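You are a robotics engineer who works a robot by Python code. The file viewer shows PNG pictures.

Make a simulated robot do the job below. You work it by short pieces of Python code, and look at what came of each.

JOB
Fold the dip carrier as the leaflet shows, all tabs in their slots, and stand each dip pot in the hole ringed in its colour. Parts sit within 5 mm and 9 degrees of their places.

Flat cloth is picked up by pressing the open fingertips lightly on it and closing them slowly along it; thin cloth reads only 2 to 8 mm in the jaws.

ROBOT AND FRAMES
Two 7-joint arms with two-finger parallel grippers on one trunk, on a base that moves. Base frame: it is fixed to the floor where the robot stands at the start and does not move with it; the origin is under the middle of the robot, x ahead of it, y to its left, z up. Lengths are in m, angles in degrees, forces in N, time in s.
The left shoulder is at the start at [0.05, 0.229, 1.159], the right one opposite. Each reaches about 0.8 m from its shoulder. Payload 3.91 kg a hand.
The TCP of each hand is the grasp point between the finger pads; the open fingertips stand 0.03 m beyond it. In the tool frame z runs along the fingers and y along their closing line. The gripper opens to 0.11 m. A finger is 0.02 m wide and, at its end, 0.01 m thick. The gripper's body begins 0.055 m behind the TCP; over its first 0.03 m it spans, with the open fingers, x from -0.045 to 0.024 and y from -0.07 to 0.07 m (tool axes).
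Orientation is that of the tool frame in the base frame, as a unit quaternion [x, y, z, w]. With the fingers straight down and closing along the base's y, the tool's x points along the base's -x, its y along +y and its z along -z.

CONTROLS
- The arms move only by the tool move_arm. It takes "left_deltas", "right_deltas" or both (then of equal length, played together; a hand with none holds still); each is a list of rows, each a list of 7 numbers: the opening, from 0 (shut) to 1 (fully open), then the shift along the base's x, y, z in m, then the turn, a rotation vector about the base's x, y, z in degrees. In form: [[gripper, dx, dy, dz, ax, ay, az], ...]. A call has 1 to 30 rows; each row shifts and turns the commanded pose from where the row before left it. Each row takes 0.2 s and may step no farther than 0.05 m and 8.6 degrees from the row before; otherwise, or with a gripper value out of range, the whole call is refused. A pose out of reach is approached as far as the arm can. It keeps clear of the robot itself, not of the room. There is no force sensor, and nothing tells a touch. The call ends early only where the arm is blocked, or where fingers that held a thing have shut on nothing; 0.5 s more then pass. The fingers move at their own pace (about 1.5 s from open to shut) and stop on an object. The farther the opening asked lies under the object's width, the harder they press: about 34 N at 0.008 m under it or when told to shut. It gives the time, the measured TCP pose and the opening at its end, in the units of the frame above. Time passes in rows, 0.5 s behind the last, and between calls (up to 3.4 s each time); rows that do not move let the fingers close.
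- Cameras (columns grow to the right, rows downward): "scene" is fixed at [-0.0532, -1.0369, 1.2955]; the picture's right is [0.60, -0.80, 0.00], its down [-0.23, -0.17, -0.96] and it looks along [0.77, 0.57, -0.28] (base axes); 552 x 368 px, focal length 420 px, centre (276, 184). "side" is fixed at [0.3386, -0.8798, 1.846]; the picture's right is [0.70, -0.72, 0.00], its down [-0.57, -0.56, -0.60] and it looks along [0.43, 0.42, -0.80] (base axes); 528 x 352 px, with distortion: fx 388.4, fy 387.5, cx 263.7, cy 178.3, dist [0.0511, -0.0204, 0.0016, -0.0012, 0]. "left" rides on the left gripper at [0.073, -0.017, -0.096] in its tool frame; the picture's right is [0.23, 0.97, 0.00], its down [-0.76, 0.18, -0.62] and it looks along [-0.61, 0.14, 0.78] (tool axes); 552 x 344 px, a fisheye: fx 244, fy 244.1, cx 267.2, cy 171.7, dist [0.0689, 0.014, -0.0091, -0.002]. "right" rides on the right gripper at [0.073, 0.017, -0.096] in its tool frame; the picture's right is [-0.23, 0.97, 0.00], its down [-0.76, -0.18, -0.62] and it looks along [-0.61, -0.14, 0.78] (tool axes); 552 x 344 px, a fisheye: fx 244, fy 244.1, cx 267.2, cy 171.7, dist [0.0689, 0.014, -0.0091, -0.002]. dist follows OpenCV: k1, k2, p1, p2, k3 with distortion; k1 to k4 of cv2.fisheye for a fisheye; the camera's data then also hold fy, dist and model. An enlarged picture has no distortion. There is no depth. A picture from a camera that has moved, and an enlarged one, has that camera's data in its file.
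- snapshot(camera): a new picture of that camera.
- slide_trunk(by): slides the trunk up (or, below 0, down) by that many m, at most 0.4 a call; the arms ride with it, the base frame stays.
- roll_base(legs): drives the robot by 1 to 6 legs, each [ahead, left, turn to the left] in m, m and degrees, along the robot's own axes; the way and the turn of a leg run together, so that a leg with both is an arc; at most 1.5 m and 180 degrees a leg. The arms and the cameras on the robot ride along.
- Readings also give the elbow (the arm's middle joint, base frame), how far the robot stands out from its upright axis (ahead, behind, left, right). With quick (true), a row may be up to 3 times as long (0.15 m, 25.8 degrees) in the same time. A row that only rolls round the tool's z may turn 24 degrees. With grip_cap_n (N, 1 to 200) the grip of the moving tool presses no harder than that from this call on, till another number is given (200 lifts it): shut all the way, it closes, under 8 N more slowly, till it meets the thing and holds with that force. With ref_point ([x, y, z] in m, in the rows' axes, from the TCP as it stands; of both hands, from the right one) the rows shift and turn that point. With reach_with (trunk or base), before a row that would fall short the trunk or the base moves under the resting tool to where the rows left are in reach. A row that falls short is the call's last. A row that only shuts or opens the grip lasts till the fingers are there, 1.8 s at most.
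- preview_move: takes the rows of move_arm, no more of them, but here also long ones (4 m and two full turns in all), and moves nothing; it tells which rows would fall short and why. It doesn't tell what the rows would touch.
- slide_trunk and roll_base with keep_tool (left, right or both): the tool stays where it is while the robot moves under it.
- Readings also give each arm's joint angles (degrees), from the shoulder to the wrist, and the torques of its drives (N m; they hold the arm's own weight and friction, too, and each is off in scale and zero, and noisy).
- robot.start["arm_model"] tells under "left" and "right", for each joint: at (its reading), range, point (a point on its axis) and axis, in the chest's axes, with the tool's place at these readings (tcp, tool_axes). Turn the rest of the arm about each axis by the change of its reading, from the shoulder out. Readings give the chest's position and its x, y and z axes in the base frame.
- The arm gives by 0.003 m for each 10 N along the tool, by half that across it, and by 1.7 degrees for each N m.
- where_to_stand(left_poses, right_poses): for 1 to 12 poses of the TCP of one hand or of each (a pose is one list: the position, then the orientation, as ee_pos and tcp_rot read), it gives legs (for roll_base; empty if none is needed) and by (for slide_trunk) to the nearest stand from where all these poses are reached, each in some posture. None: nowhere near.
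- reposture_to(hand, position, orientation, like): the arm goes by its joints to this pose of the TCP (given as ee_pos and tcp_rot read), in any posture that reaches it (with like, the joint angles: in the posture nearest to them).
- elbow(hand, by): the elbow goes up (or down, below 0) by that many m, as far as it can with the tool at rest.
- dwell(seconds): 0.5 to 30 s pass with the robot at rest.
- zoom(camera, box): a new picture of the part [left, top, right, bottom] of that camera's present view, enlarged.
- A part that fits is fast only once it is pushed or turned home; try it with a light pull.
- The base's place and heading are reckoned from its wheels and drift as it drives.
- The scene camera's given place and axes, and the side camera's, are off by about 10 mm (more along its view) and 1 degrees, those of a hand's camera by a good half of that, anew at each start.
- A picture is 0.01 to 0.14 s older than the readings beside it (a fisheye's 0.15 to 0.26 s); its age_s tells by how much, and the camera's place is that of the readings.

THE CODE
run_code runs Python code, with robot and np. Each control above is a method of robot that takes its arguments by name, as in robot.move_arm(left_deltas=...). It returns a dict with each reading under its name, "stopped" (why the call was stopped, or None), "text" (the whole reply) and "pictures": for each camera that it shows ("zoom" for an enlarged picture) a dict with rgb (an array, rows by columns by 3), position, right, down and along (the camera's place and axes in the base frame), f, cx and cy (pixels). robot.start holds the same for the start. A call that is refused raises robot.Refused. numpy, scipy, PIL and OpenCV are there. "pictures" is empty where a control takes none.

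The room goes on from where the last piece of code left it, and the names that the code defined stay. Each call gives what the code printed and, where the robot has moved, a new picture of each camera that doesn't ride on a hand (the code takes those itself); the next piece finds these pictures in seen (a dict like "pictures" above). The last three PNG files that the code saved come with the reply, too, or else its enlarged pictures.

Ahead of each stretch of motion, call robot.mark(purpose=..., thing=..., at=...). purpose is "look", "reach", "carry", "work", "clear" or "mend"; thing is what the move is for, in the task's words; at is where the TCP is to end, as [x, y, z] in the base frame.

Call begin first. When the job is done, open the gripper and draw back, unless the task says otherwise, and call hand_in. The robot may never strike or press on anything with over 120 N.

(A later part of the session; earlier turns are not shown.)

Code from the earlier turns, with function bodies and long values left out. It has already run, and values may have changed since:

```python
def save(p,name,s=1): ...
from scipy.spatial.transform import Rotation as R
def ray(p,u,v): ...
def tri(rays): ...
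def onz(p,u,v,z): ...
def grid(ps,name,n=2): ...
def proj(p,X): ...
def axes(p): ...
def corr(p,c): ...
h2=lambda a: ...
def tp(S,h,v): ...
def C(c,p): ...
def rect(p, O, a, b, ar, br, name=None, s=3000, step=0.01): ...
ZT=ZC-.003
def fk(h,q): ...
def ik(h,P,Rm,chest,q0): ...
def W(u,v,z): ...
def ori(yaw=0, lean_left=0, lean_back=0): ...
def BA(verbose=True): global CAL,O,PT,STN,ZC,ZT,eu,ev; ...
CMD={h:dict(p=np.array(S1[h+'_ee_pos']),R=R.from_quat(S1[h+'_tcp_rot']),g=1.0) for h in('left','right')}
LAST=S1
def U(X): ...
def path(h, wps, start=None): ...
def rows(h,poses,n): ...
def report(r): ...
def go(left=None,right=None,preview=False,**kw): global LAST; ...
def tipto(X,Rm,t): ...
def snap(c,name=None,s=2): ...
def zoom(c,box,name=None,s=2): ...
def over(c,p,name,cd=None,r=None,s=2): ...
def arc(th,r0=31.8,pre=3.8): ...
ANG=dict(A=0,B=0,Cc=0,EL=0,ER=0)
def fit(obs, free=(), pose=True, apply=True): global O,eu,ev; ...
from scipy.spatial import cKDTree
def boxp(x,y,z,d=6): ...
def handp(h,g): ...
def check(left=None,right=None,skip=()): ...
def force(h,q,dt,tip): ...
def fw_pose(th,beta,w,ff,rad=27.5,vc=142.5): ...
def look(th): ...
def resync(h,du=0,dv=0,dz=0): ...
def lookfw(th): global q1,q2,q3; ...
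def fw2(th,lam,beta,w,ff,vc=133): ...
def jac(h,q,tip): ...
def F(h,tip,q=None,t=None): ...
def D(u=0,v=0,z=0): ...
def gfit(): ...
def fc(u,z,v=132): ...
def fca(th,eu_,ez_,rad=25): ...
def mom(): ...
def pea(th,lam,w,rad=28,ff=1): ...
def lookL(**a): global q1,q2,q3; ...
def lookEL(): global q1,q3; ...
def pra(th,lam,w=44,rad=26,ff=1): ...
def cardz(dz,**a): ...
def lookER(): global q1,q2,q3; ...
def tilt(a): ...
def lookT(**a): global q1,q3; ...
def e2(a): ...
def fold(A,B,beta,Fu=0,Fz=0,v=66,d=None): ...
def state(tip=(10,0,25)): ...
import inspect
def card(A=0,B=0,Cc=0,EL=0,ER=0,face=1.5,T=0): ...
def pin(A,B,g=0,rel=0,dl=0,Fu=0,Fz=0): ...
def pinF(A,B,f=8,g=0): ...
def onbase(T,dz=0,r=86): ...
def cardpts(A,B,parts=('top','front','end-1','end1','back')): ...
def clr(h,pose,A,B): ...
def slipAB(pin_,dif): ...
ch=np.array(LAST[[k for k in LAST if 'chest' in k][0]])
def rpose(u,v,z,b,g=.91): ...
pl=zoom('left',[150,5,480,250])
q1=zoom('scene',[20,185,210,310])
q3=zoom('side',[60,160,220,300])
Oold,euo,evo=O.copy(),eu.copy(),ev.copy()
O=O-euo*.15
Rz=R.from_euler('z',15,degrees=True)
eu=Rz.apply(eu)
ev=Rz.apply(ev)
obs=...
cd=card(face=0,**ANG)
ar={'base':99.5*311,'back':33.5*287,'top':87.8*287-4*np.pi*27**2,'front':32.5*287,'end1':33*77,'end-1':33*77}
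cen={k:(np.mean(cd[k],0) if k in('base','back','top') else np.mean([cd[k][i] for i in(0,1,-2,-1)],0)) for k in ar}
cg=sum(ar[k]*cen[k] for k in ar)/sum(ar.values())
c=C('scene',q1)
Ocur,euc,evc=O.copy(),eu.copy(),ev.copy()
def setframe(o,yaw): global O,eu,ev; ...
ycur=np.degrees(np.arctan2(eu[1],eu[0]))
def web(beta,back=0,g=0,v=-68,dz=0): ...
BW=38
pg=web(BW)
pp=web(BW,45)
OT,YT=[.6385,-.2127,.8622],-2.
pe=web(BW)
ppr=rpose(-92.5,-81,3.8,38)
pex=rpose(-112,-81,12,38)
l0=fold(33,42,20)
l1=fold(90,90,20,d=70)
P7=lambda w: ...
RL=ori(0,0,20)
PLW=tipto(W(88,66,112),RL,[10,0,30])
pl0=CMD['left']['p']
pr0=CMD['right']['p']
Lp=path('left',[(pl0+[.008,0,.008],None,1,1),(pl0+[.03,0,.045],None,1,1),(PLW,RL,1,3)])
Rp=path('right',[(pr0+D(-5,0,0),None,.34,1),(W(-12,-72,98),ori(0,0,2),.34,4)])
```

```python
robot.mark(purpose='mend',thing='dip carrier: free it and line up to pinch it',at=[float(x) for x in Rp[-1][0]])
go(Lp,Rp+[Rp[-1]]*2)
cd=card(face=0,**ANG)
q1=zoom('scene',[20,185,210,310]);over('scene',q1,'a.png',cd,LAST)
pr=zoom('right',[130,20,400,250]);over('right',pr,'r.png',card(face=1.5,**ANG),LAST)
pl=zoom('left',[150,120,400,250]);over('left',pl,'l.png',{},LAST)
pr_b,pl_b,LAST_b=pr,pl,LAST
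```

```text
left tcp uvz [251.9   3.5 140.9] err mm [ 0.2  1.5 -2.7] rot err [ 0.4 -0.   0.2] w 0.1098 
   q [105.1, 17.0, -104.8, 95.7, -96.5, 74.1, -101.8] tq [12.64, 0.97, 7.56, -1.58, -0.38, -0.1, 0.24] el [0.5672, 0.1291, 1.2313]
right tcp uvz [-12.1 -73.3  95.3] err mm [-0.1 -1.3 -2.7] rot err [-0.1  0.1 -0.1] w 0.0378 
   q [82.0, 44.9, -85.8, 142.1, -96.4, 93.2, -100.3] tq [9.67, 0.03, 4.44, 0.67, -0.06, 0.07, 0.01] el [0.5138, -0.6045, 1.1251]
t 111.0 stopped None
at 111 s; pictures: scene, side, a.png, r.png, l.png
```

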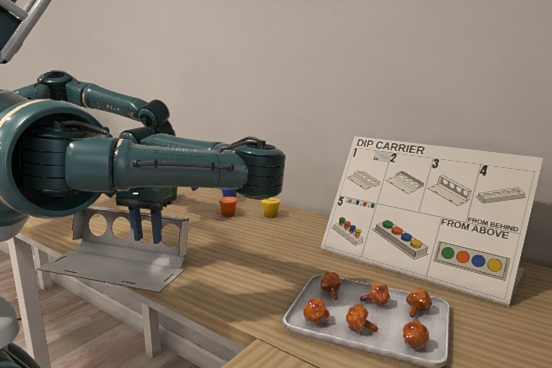

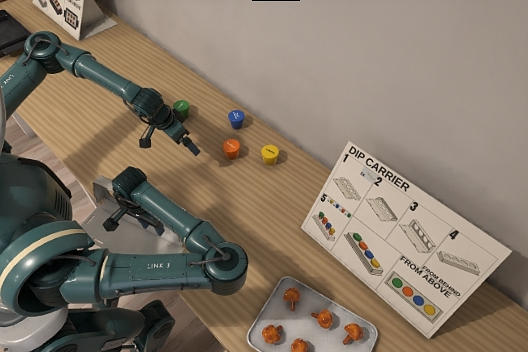

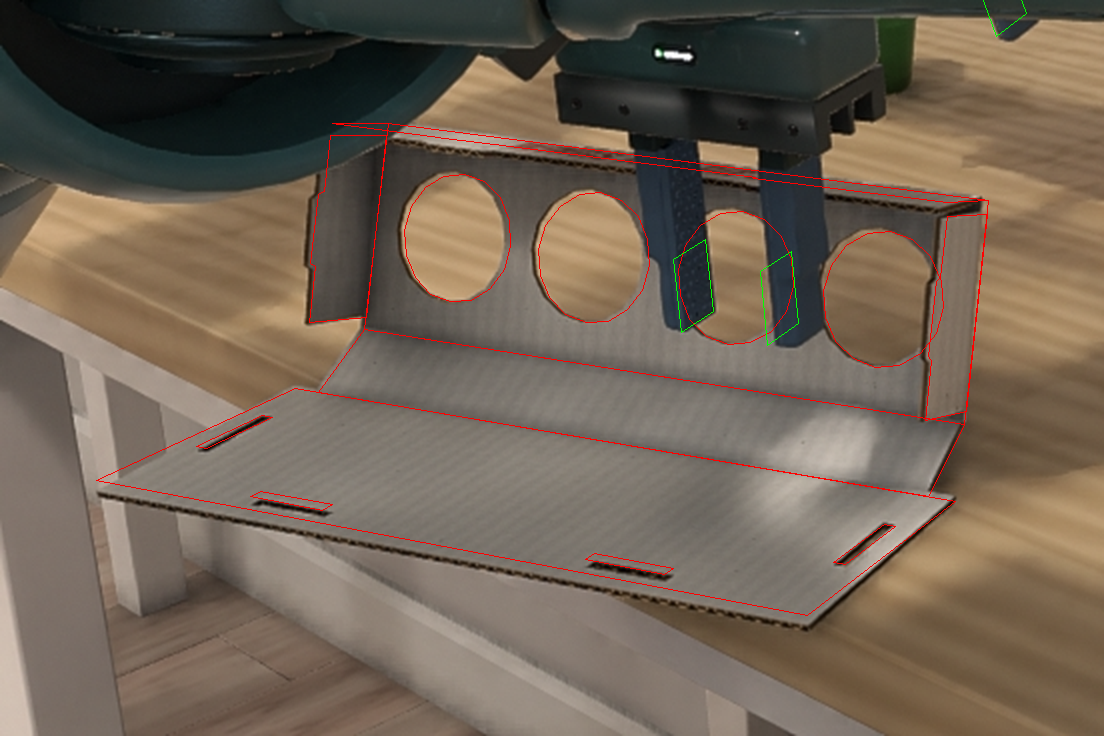

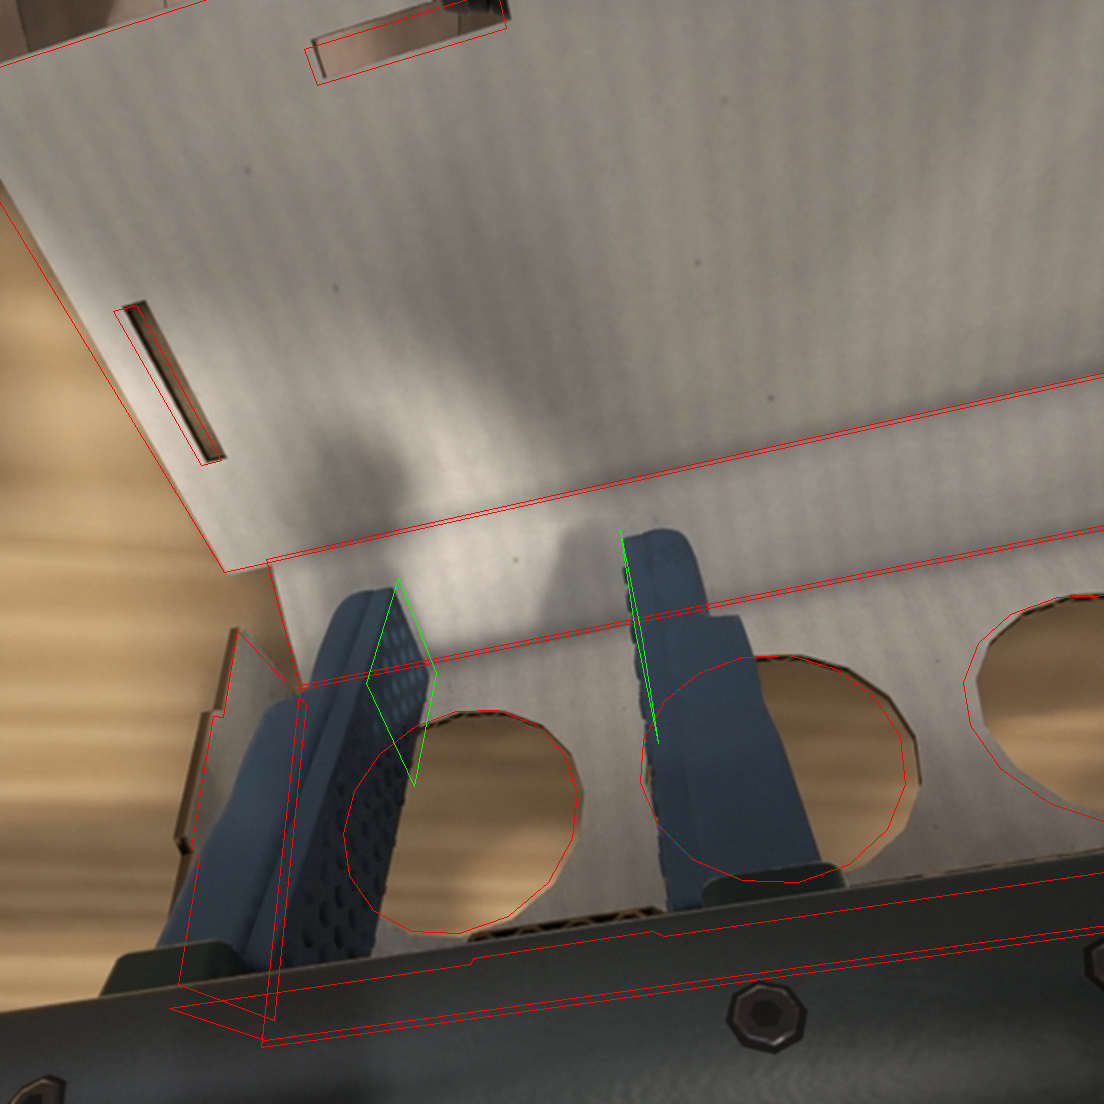

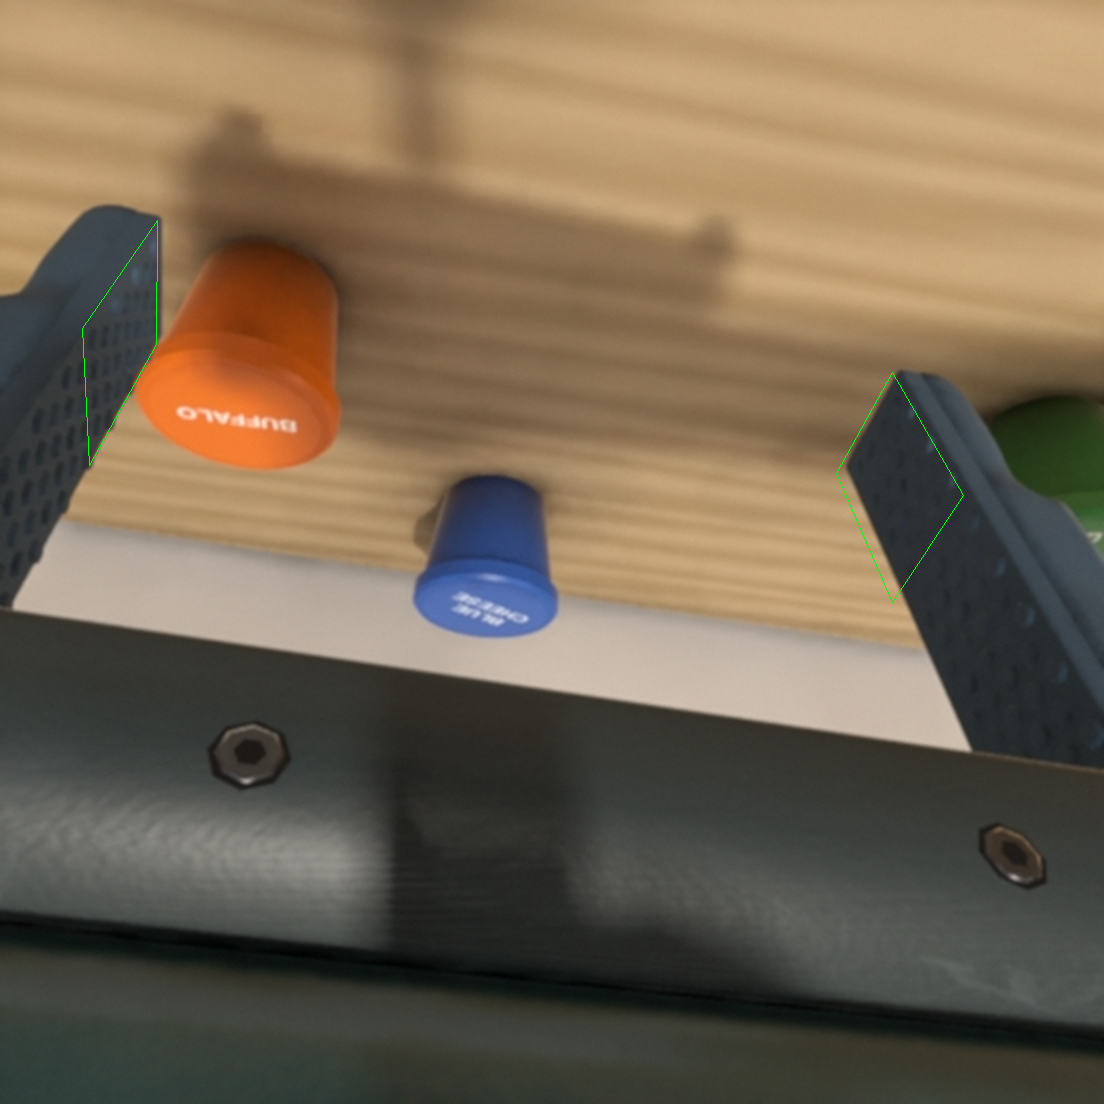

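```python
robot.mark(purpose='mend',thing='dip carrier: stand back for room to pinch it',at=[float(x) for x in CMD['right']['p']])
r=robot.roll_base(legs=[[-.13,0,0]],keep_tool='both');LAST=r;print(r['text'])
report(r)
q1=zoom('scene',[20,185,210,310]);over('scene',q1,'a.png',{},LAST)
q3=zoom('side',[60,160,220,300]);over('side',q3,'b.png',{},LAST)
pr=zoom('right',[130,20,400,250]);over('right',pr,'r.png',{},LAST)
pl=zoom('left',[150,120,400,250])
```

```text
time: 114.3
left_ee_pos: [0.7253, -0.15, 1.0]
left_tcp_rot: [0.016, 0.985, 0.001, 0.174]
left_grip_width: 0.1098
left_joint angles: [98.4, 4.8, -102.5, 56.0, -92.1, 72.1, -129.2]
left_joint torques: [15.61, 1.02, 6.76, -0.99, -0.31, -0.27, 0.28]
left_elbow: [0.4504, 0.068, 1.1982]
right_ee_pos: [0.497, -0.301, 0.9554]
right_tcp_rot: [-0.15, 0.989, 0.002, 0.016]
right_grip_width: 0.0378
right_joint angles: [82.8, 40.8, -84.3, 115.5, -96.1, 92.2, -122.8]
right_joint torques: [11.82, 0.19, 5.69, 1.02, -0.15, 0.0, -0.05]
right_elbow: [0.3902, -0.5839, 1.1283]
trunk travel left (down, up): [-0.379, 0.124]
robot x, y, heading: [0.0967, -0.1699, 0.3]
stands out: [0.654, 0.295, 0.305, 0.477]
chest position: [0.0946, -0.171, 1.1587]
chest axes: [[1.0, 0.004, -0.0003], [-0.004, 1.0, 0.0], [0.0003, 0.0, 1.0]]
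left tcp uvz [249.2   2.5 140.8] err mm [-2.5  0.6 -2.8] rot err [ 0.4 -0.   0.2] w 0.1098 
   q [98.4, 4.8, -102.5, 56.0, -92.1, 72.1, -129.2] tq [15.61, 1.02, 6.76, -0.99, -0.31, -0.27, 0.28] el [0.4504, 0.068, 1.1982]
right tcp uvz [-13.8 -73.4  96.2] err mm [-1.8 -1.4 -1.8] rot err [-0.1  0.1 -0.1] w 0.0378 
   q [82.8, 40.8, -84.3, 115.5, -96.1, 92.2, -122.8] tq [11.82, 0.19, 5.69, 1.02, -0.15, 0.0, -0.05] el [0.3902, -0.5839, 1.1283]
t 114.3 stopped None
at 114 s; pictures: scene, side, a.png, b.png, r.png
```

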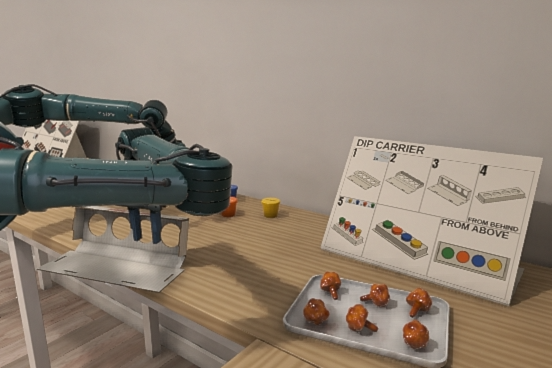

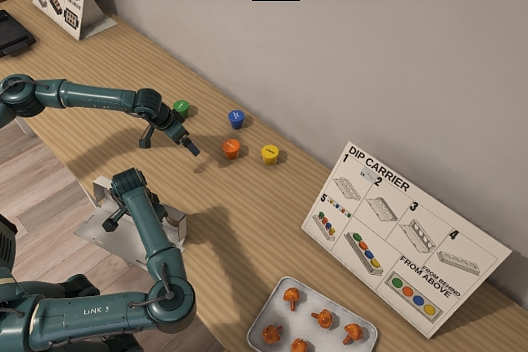

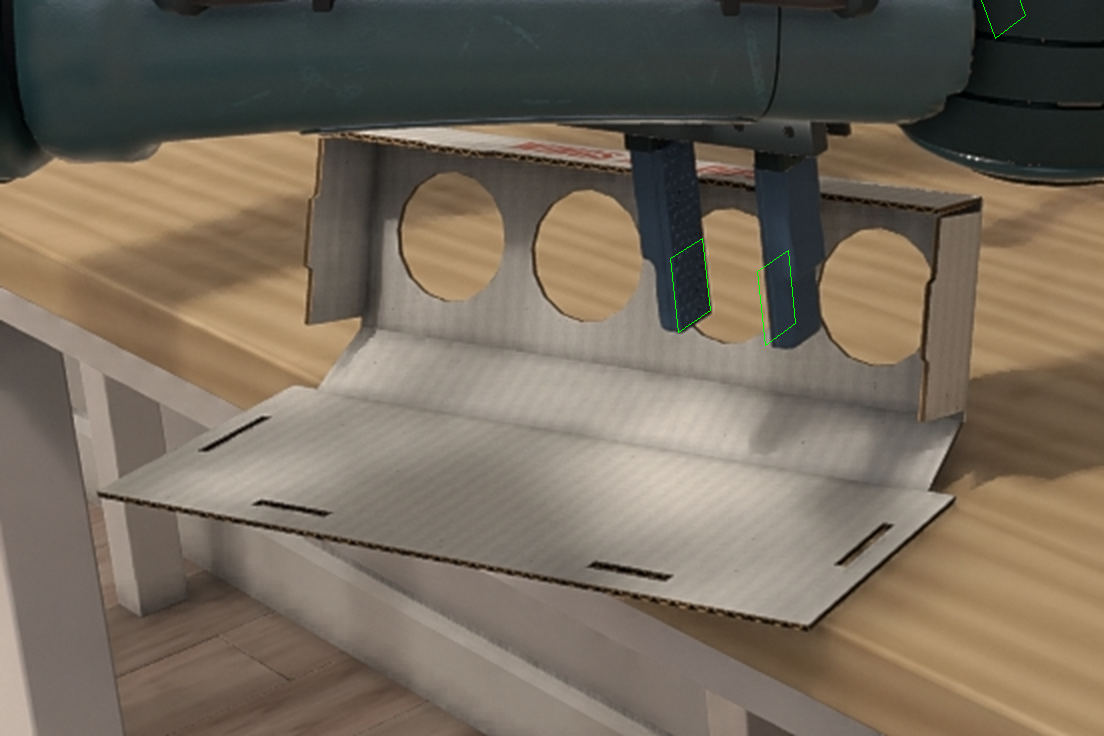

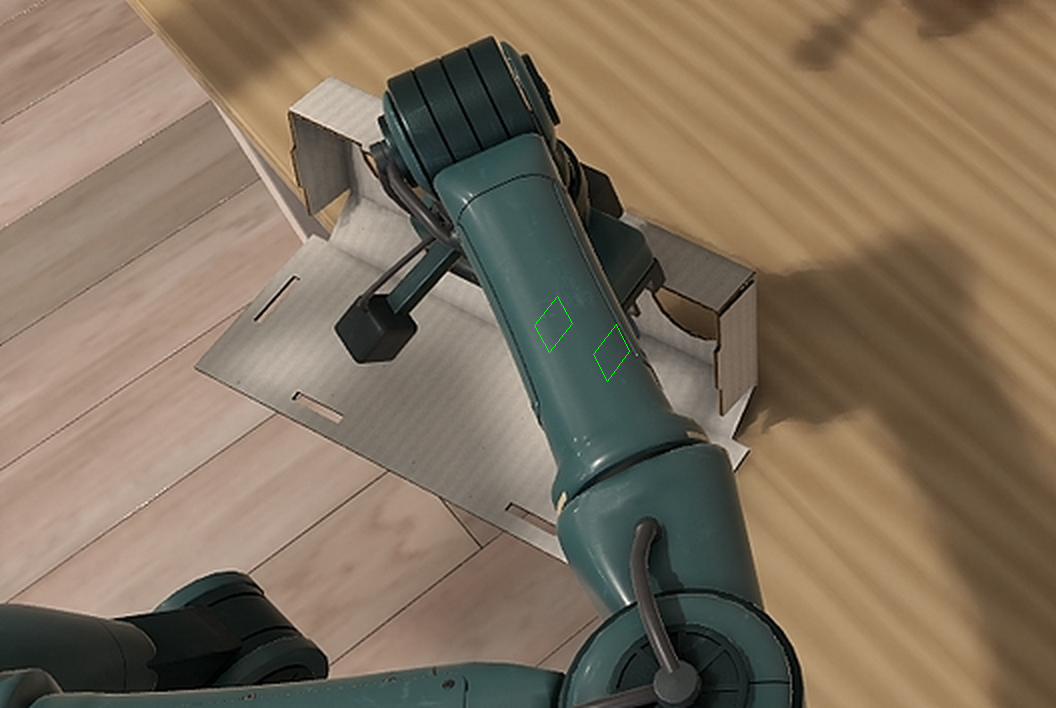

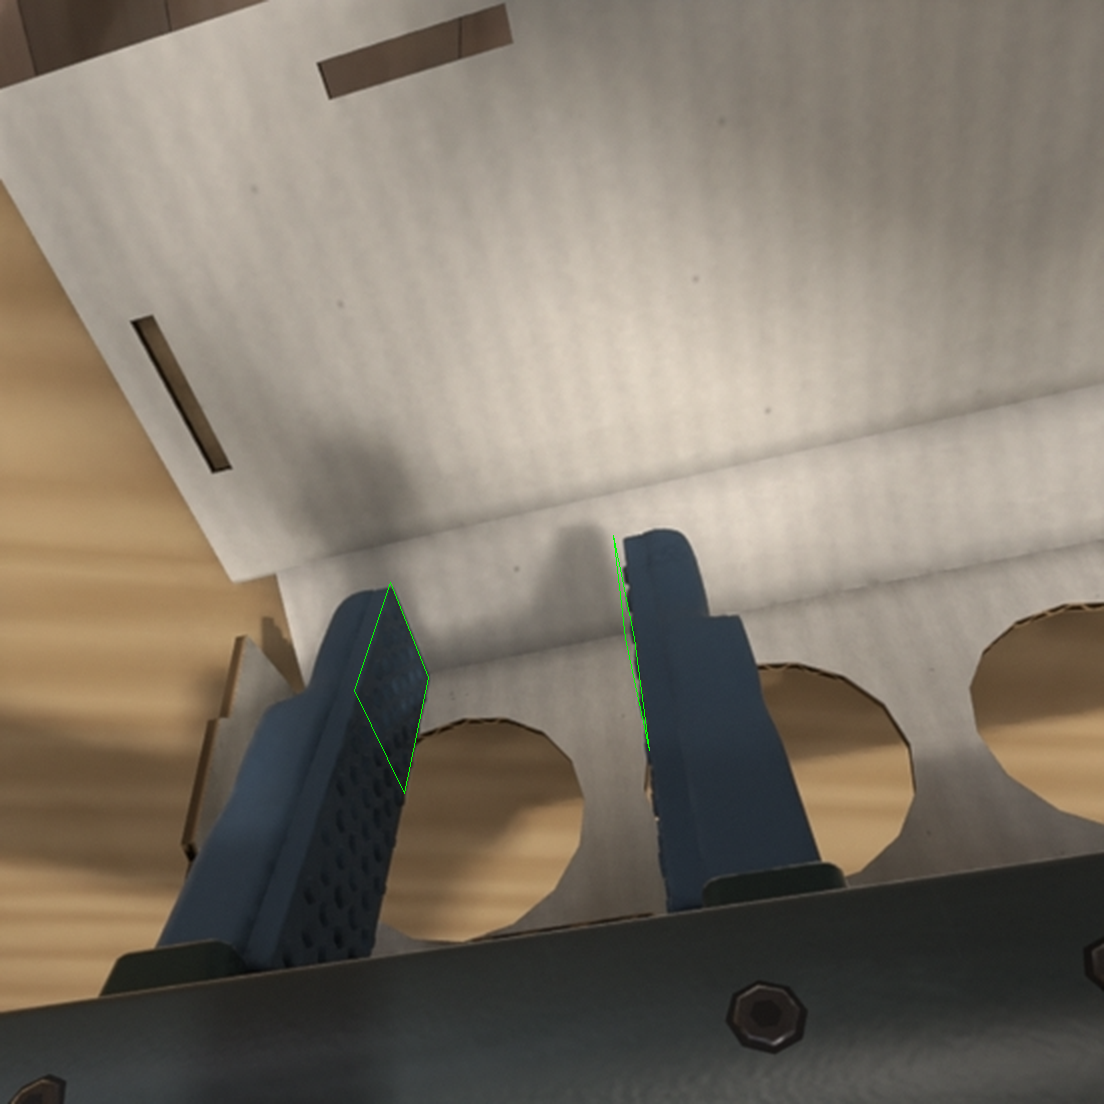

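```python
resync('left');resync('right');ch=np.array(LAST['chest position'])
ANG['T']=0
obs=[('scene',q1,'base',0,1,(807,622)),('scene',q1,'base',1,1,(955,495)),('scene',q1,'base',2,1,(299,386)),('scene',q1,'base',3,1,(98,492)),('scene',q1,'back',1,0,(962,419)),('scene',q1,'end1',1,0,(306,324)),('scene',q1,'front',0,-1,(981,196)),('scene',q1,'front',1,0,(937,211)),('scene',q1,'end-1',1,0,(921,421)),
('side',q3,'base',1,1,(749,451)),('side',q3,'base',2,1,(313,235)),('side',q3,'base',3,1,(194,367)),('side',q3,'end1',1,0,(310,215)),('side',q3,'front',10,-1,(289,109)),('side',q3,'front',11,-1,(329,76)),('side',q3,'front',1,-1,(716,309)),('side',q3,'front',0,-1,(755,271)),('side',q3,'end-1',1,0,(723,414)),
('right',pr,'base',1,1,(234,581)),('right',pr,'end-1',1,1,(246,635)),('right',pr,'sf-1',3,1,(317,63)),('right',pr,'sf-1',2,1,(329,99)),('right',pr,'sf-1',0,1,(505,4)),('right',pr,'sf-1',1,1,(513,41))]
fit(obs,free=('A','B','Cc','ER','EL'))
Ocur=O.copy();ycur=np.degrees(np.arctan2(eu[1],eu[0]))
for BW in(40,44):
    pg=web(BW,0,.3);pp=web(BW,32,.3)
    Rp=path('right',[(pp[0],pp[1],.3,5),(pg[0],pg[1],.3,3)])
    cp=cardpts(ANG['A'],ANG['B'],('front',))
    print(BW,[round(cKDTree(cp).query(np.array([U(x) for x in r[1].apply(np.vstack(handp('right',.3)))+r[0]]))[0].min(),1) for r in Rp])
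    print([np.round(U(p+Rm.apply([-.01,0,.03]))[[0,2]]).tolist() for p,Rm,g in Rp])
    setframe(OT,YT);pe=web(BW,0,.3);ppr=rpose(-92.5,-81,3.8,40);pex=rpose(-112,-81,12,40);pw=web(BW,35,.3);setframe(Ocur,ycur)
    full=path('right',[(pp[0],pp[1],.3,5),(pg[0],pg[1],.3,3),pe,pw,ppr,pex])
    check(None,full);go(None,full,preview=True)
```

```text
shift [0.7451 1.0387 0.2103] {'A': 32.0, 'B': 42.9, 'Cc': 94.2, 'ER': 90.4, 'EL': 89.6} res [ 0.6  1.   0.   0.3 -2.7 -0.5 -0.8 -1.   0.4  1.1 -0.2 -0.   0.1 -1.   1.  -0.4  0.2  0.1  0.3 -1.7  0.2 -0.5  0.5 -0.8  0.2  0.1 -0.4 -0.   0.3
 -0.2  1.1  0.9 -0.6 -0.1 -0.9  0.6 -1.1 -0.1 -0.2 -0.6  0.4  0.1  0.3 -0.2 -0.1  0.1 -0.1  0.6]
[ 0.4887 -0.2256  0.8622] 17.594683179997908
40 [np.float64(19.6), np.float64(16.5), np.float64(13.2), np.float64(9.7), np.float64(6.3), np.float64(6.5), np.float64(6.3), np.float64(6.4)]
[[5.0, 69.0], [13.0, 72.0], [20.0, 75.0], [28.0, 79.0], [35.0, 83.0], [42.0, 75.0], [49.0, 67.0], [55.0, 59.0]]
hands | L finger z, body z, pots | R finger z, body z, pots
[[104 109 112 116 120 116 112 108  84  52  32  32  54  92 129 136]
 [109 109 109 109 109 109 109 109 109 109 109 109 109 109 109 109]
 [182 182 182 182 182 182 182 182 182 182 182 182 182 182 182 182]
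 [113 113 113 113 113 113 113 113 113 113 113 113 113 113 113 113]
 [ 66  66  67  69  71  62  54  46  46  46  46  73  50  27   4  12]
 [147 143 131 115  99  91  83  74  74  74  74 101  78  55  32  40]
 [320 320 313 306 299 291 284 277 236 192 148 173 201 237 274 294]]
16 every row is in reach
44 [np.float64(20.7), np.float64(18.9), np.float64(16.9), np.float64(14.5), np.float64(12.3), np.float64(10.2), np.float64(10.0), np.float64(10.1), np.float64(10.1)]
[[3.0, 68.0], [10.0, 71.0], [16.0, 73.0], [22.0, 76.0], [28.0, 80.0], [33.0, 83.0], [41.0, 75.0], [48.0, 68.0], [56.0, 60.0]]
hands | L finger z, body z, pots | R finger z, body z, pots
[[104 110 114 118 122 128 123 119 114  88  57  33  33  59  95 129 136]
 [109 109 109 109 109 109 109 109 109 109 109 109 109 109 109 109 109]
 [182 182 182 182 182 182 182 182 182 182 182 182 182 182 182 182 182]
 [113 113 113 113 113 113 113 113 113 113 113 113 113 113 113 113 113]
 [ 65  65  65  66  67  69  62  54  46  46  46  46  71  49  26   4  12]
 [147 143 133 118 103  88  80  73  65  65  65  65  90  71  51  32  40]
 [320 323 317 311 305 300 292 284 277 236 191 147 174 202 238 274 294]]
17 every row is in reach
at 114 s; pictures: scene, side
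```

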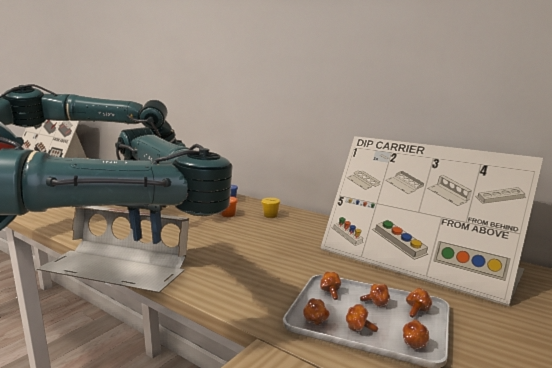

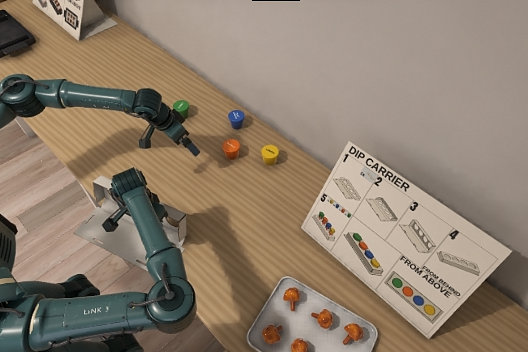

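```python
BW=42
pg=web(BW,0,.33);pp=web(BW,30,.33)
Rp=path('right',[(pp[0],pp[1],.33,5),(pg[0],pg[1],.33,3),(None,None,None,1)])
robot.mark(purpose='mend',thing='dip carrier: pinch the web between two holes',at=[float(x) for x in pg[0]])
go(None,Rp)
cd=card(face=0,**ANG)
q1=zoom('scene',[20,185,210,310]);over('scene',q1,'a.png',cd,LAST)
pr=zoom('right',[170,60,380,250]);over('right',pr,'r.png',card(face=1.5,**ANG),LAST)
```

```text
left tcp uvz [248.3   0.9 141. ] err mm [-0.1  0.3  0.2] rot err [0. 0. 0.] w 0.1098 
   q [98.4, 4.9, -102.6, 56.1, -92.1, 72.1, -129.2] tq [15.88, 0.52, 6.87, -1.84, -0.3, -0.18, 0.26] el [0.4507, 0.0654, 1.2029]
right tcp uvz [ 28.3 -67.6  74.9] err mm [ 0.3  0.4 -0.2] rot err [-0.1  0.  -0.1] w 0.0378 
   q [72.3, 47.8, -89.6, 130.2, -146.8, 72.2, -107.6] tq [9.97, 0.28, 5.11, 1.8, -0.71, -0.26, -0.04] el [0.3579, -0.6131, 1.0925]
t 116.3 stopped None
at 116 s; pictures: scene, side, a.png, r.png
```

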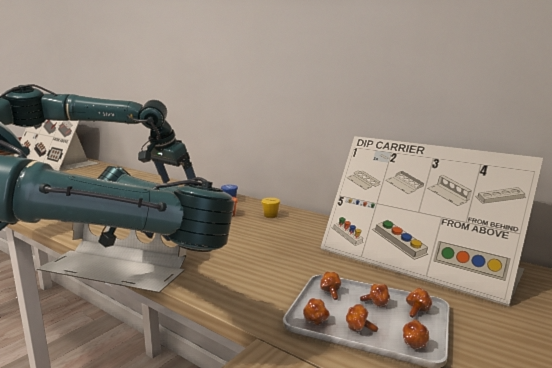

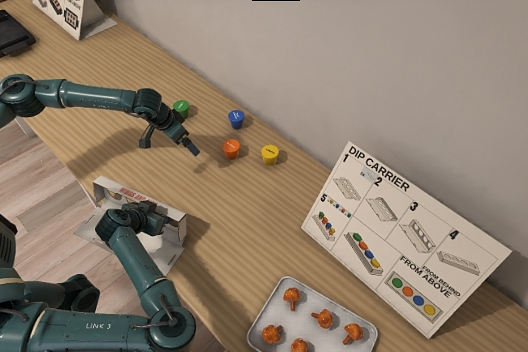

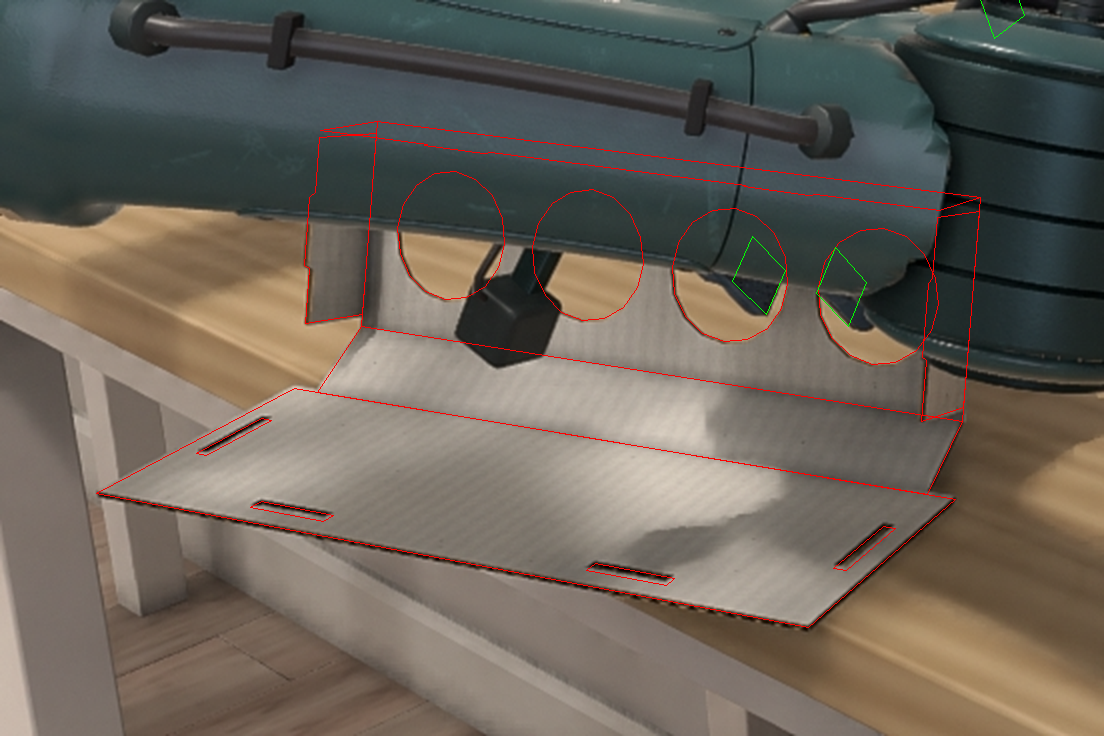

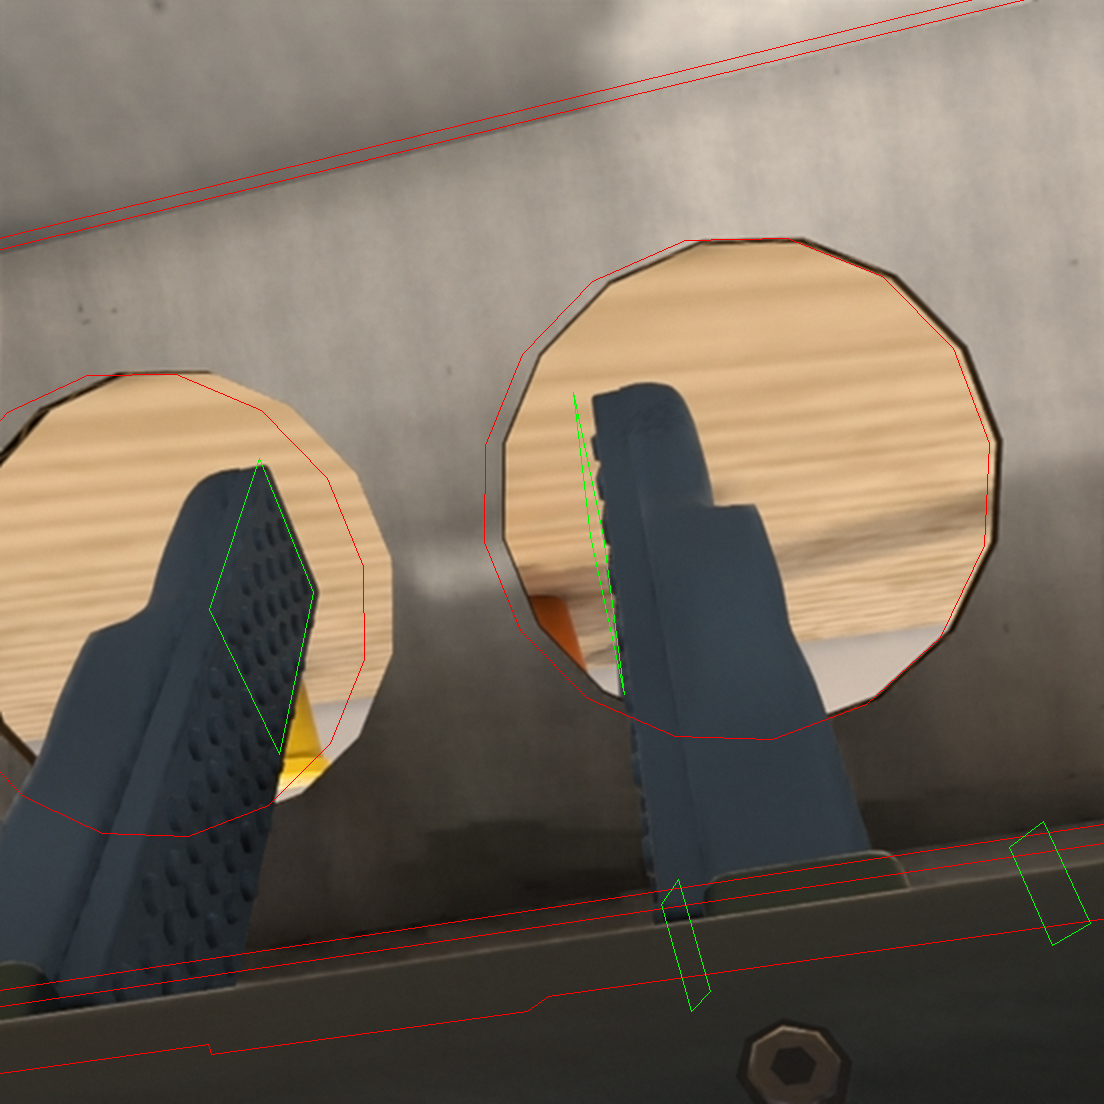

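```python
pg=web(BW,0,.1,v=-67);pl_=web(BW,0,.1,v=-67,dz=1.5)
setframe(OT,-2.5);pe=web(BW,0,.1,v=-67,dz=1.5);pe0=web(BW,0,.1,v=-67)
RN=ori(0,0,40)
Rp=path('right',[(pg[0],pg[1],.1,4),pl_,(pe[0],pe[1],.1,8),pe0,(None,None,None,1)])
Lp=path('left',[(None,None,1,1),(CMD['left']['p']+D(-10,8,16),ori(0,0,25),1,2),(tipto(W(2,100,124),RN,[10,0,30]),RN,1,5)])
check(Lp,Rp)
robot.mark(purpose='mend',thing='dip carrier: back to its place',at=[float(x) for x in pe0[0]])
go(Lp,Rp,grip_cap_n=20)
print(F('right',(0,0,17)))
lookT()
pl=zoom('left',[150,60,400,250]);over('left',pl,'l.png',card(face=-1.5,**ANG),LAST)
```

```text
hands | L finger z, body z, pots | R finger z, body z, pots
[[111 111 112 106  96  80  77  69  59  47  38  33  31  31  31]
 [109 117 125 125 125 124 124 124 124 124 124 124 124 124 124]
 [182 185 188 181 174 167 160 152 152 152 152 152 152 152 152]
 [113 122 131 144 157 171 185 200 200 200 200 200 200 200 200]
 [ 46  46  46  46  48  48  48  48  48  48  48  48  48  46  46]
 [ 70  70  70  70  71  71  71  71  71  71  71  71  71  70  70]
 [277 277 277 277 277 262 247 231 215 199 183 167 151 151 151]]
left tcp uvz [ -9.4  99.8 152.1] err mm [ 0.3 -0.2 -1.3] rot err [-0.1  0.1  0. ] w 0.1098 
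   q [106.4, 24.4, -109.6, 104.8, -120.1, 67.3, -92.1] tq [12.37, -0.17, 7.91, -1.6, -0.61, -0.07, 0.3] el [0.4228, 0.1693, 1.2356]
right tcp uvz [ 29. -67.  74.] err mm [ 0.9 -0.  -1.1] rot err [0.  0.2 0.2] w 0.018 
   q [74.8, 32.4, -85.9, 100.7, -143.7, 75.9, -103.6] tq [12.27, -0.27, 5.36, 1.53, -0.56, -0.32, 0.01] el [0.4091, -0.5464, 1.0893]
t 120.3 stopped None
(array([ 1.5,  0.9, -2.4]), array([ 0.39, -0.1 ,  0.02, -0.49,  0.03, -0.  , -0.04]))
at 120 s; pictures: scene, side, a.png, b.png, l.png
```

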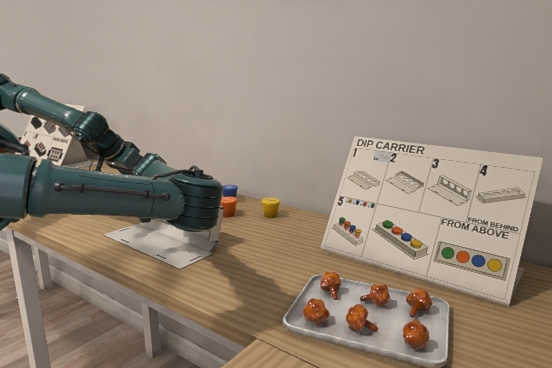

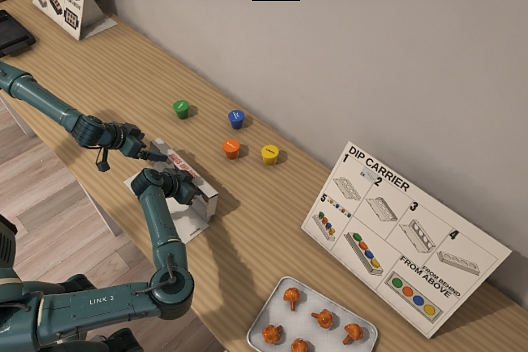

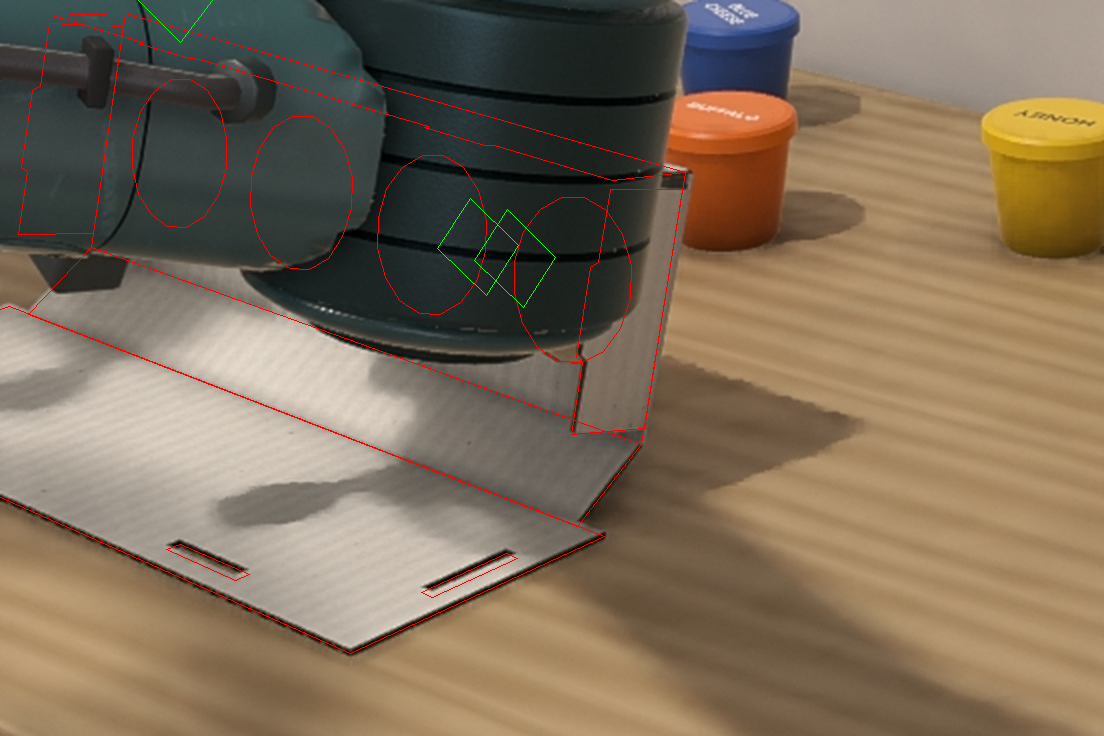

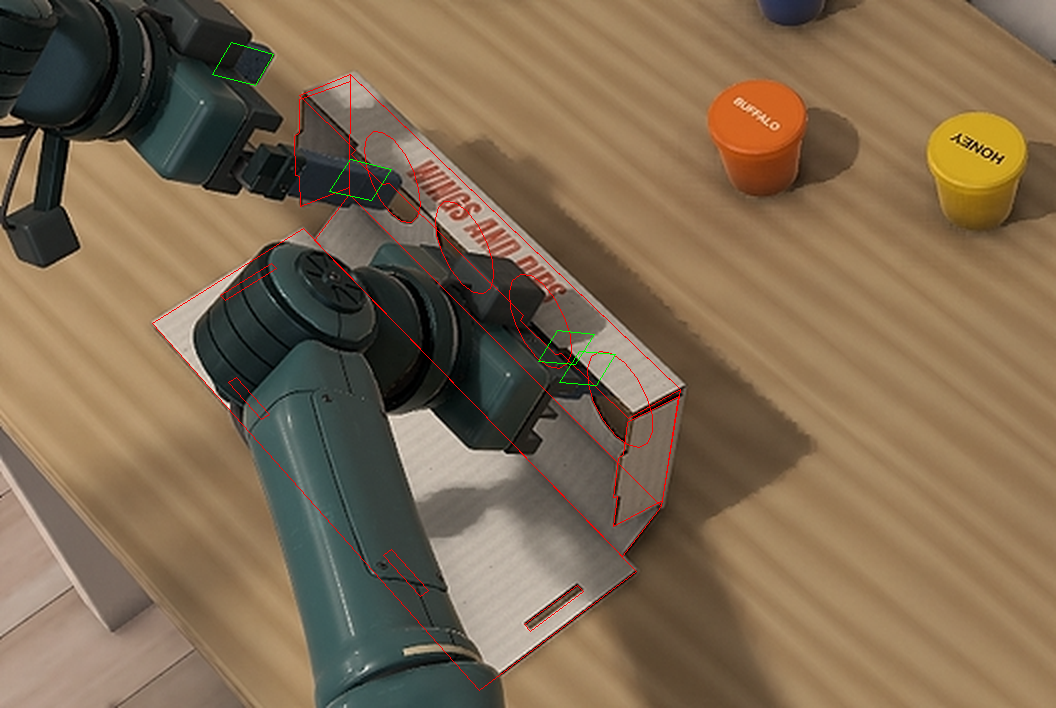

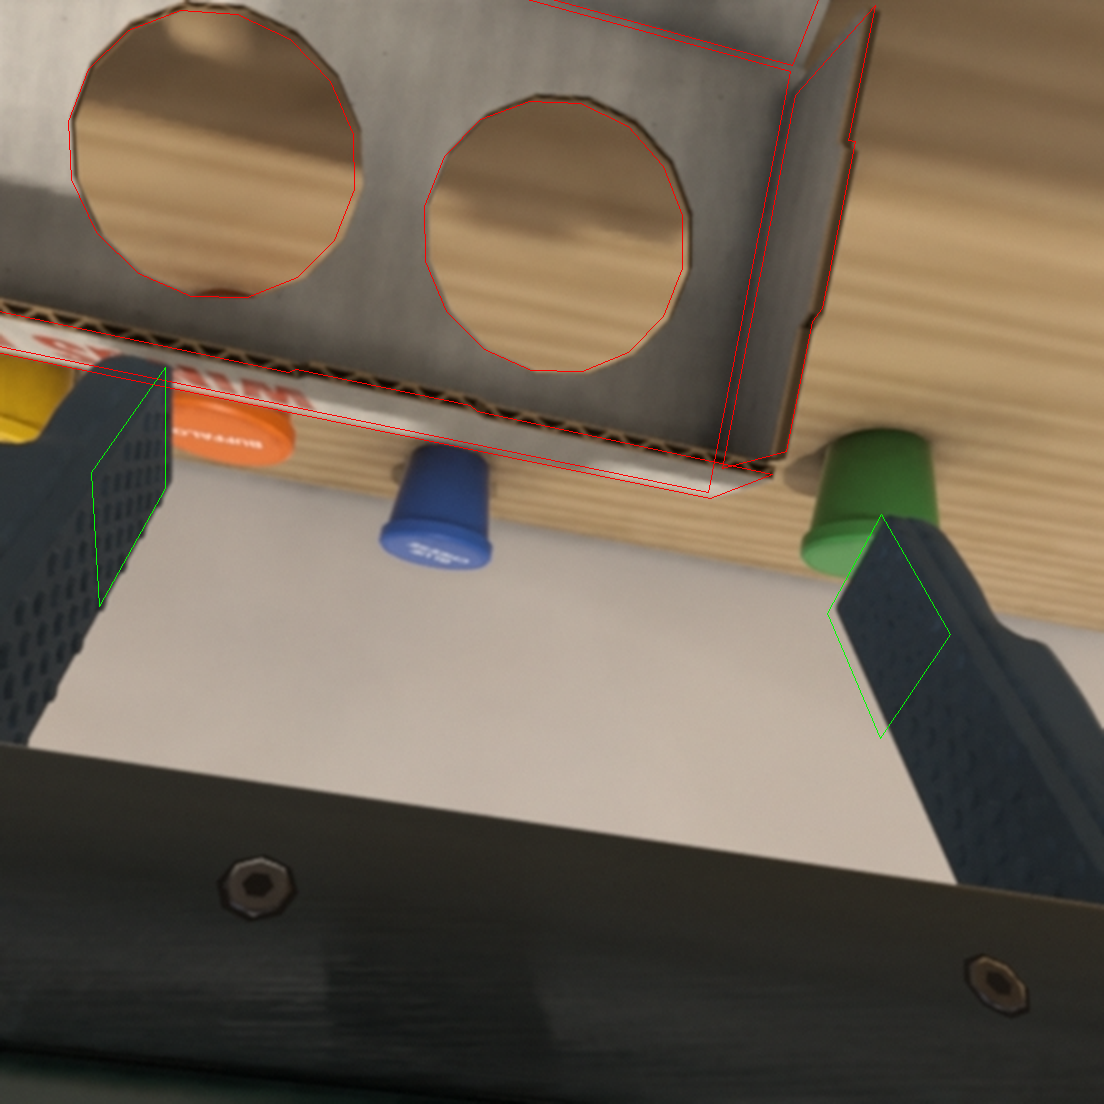

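```python
pl=zoom('left',[290,110,360,170]);over('left',pl,'l.png',{},None)
q3=zoom('side',[185,165,245,215]);over('side',q3,'b.png',{},None)
over('left',pl,'l2.png',card(face=1.5,**ANG),None)
```

```text
at 120 s; pictures: l.png, b.png, l2.png
```

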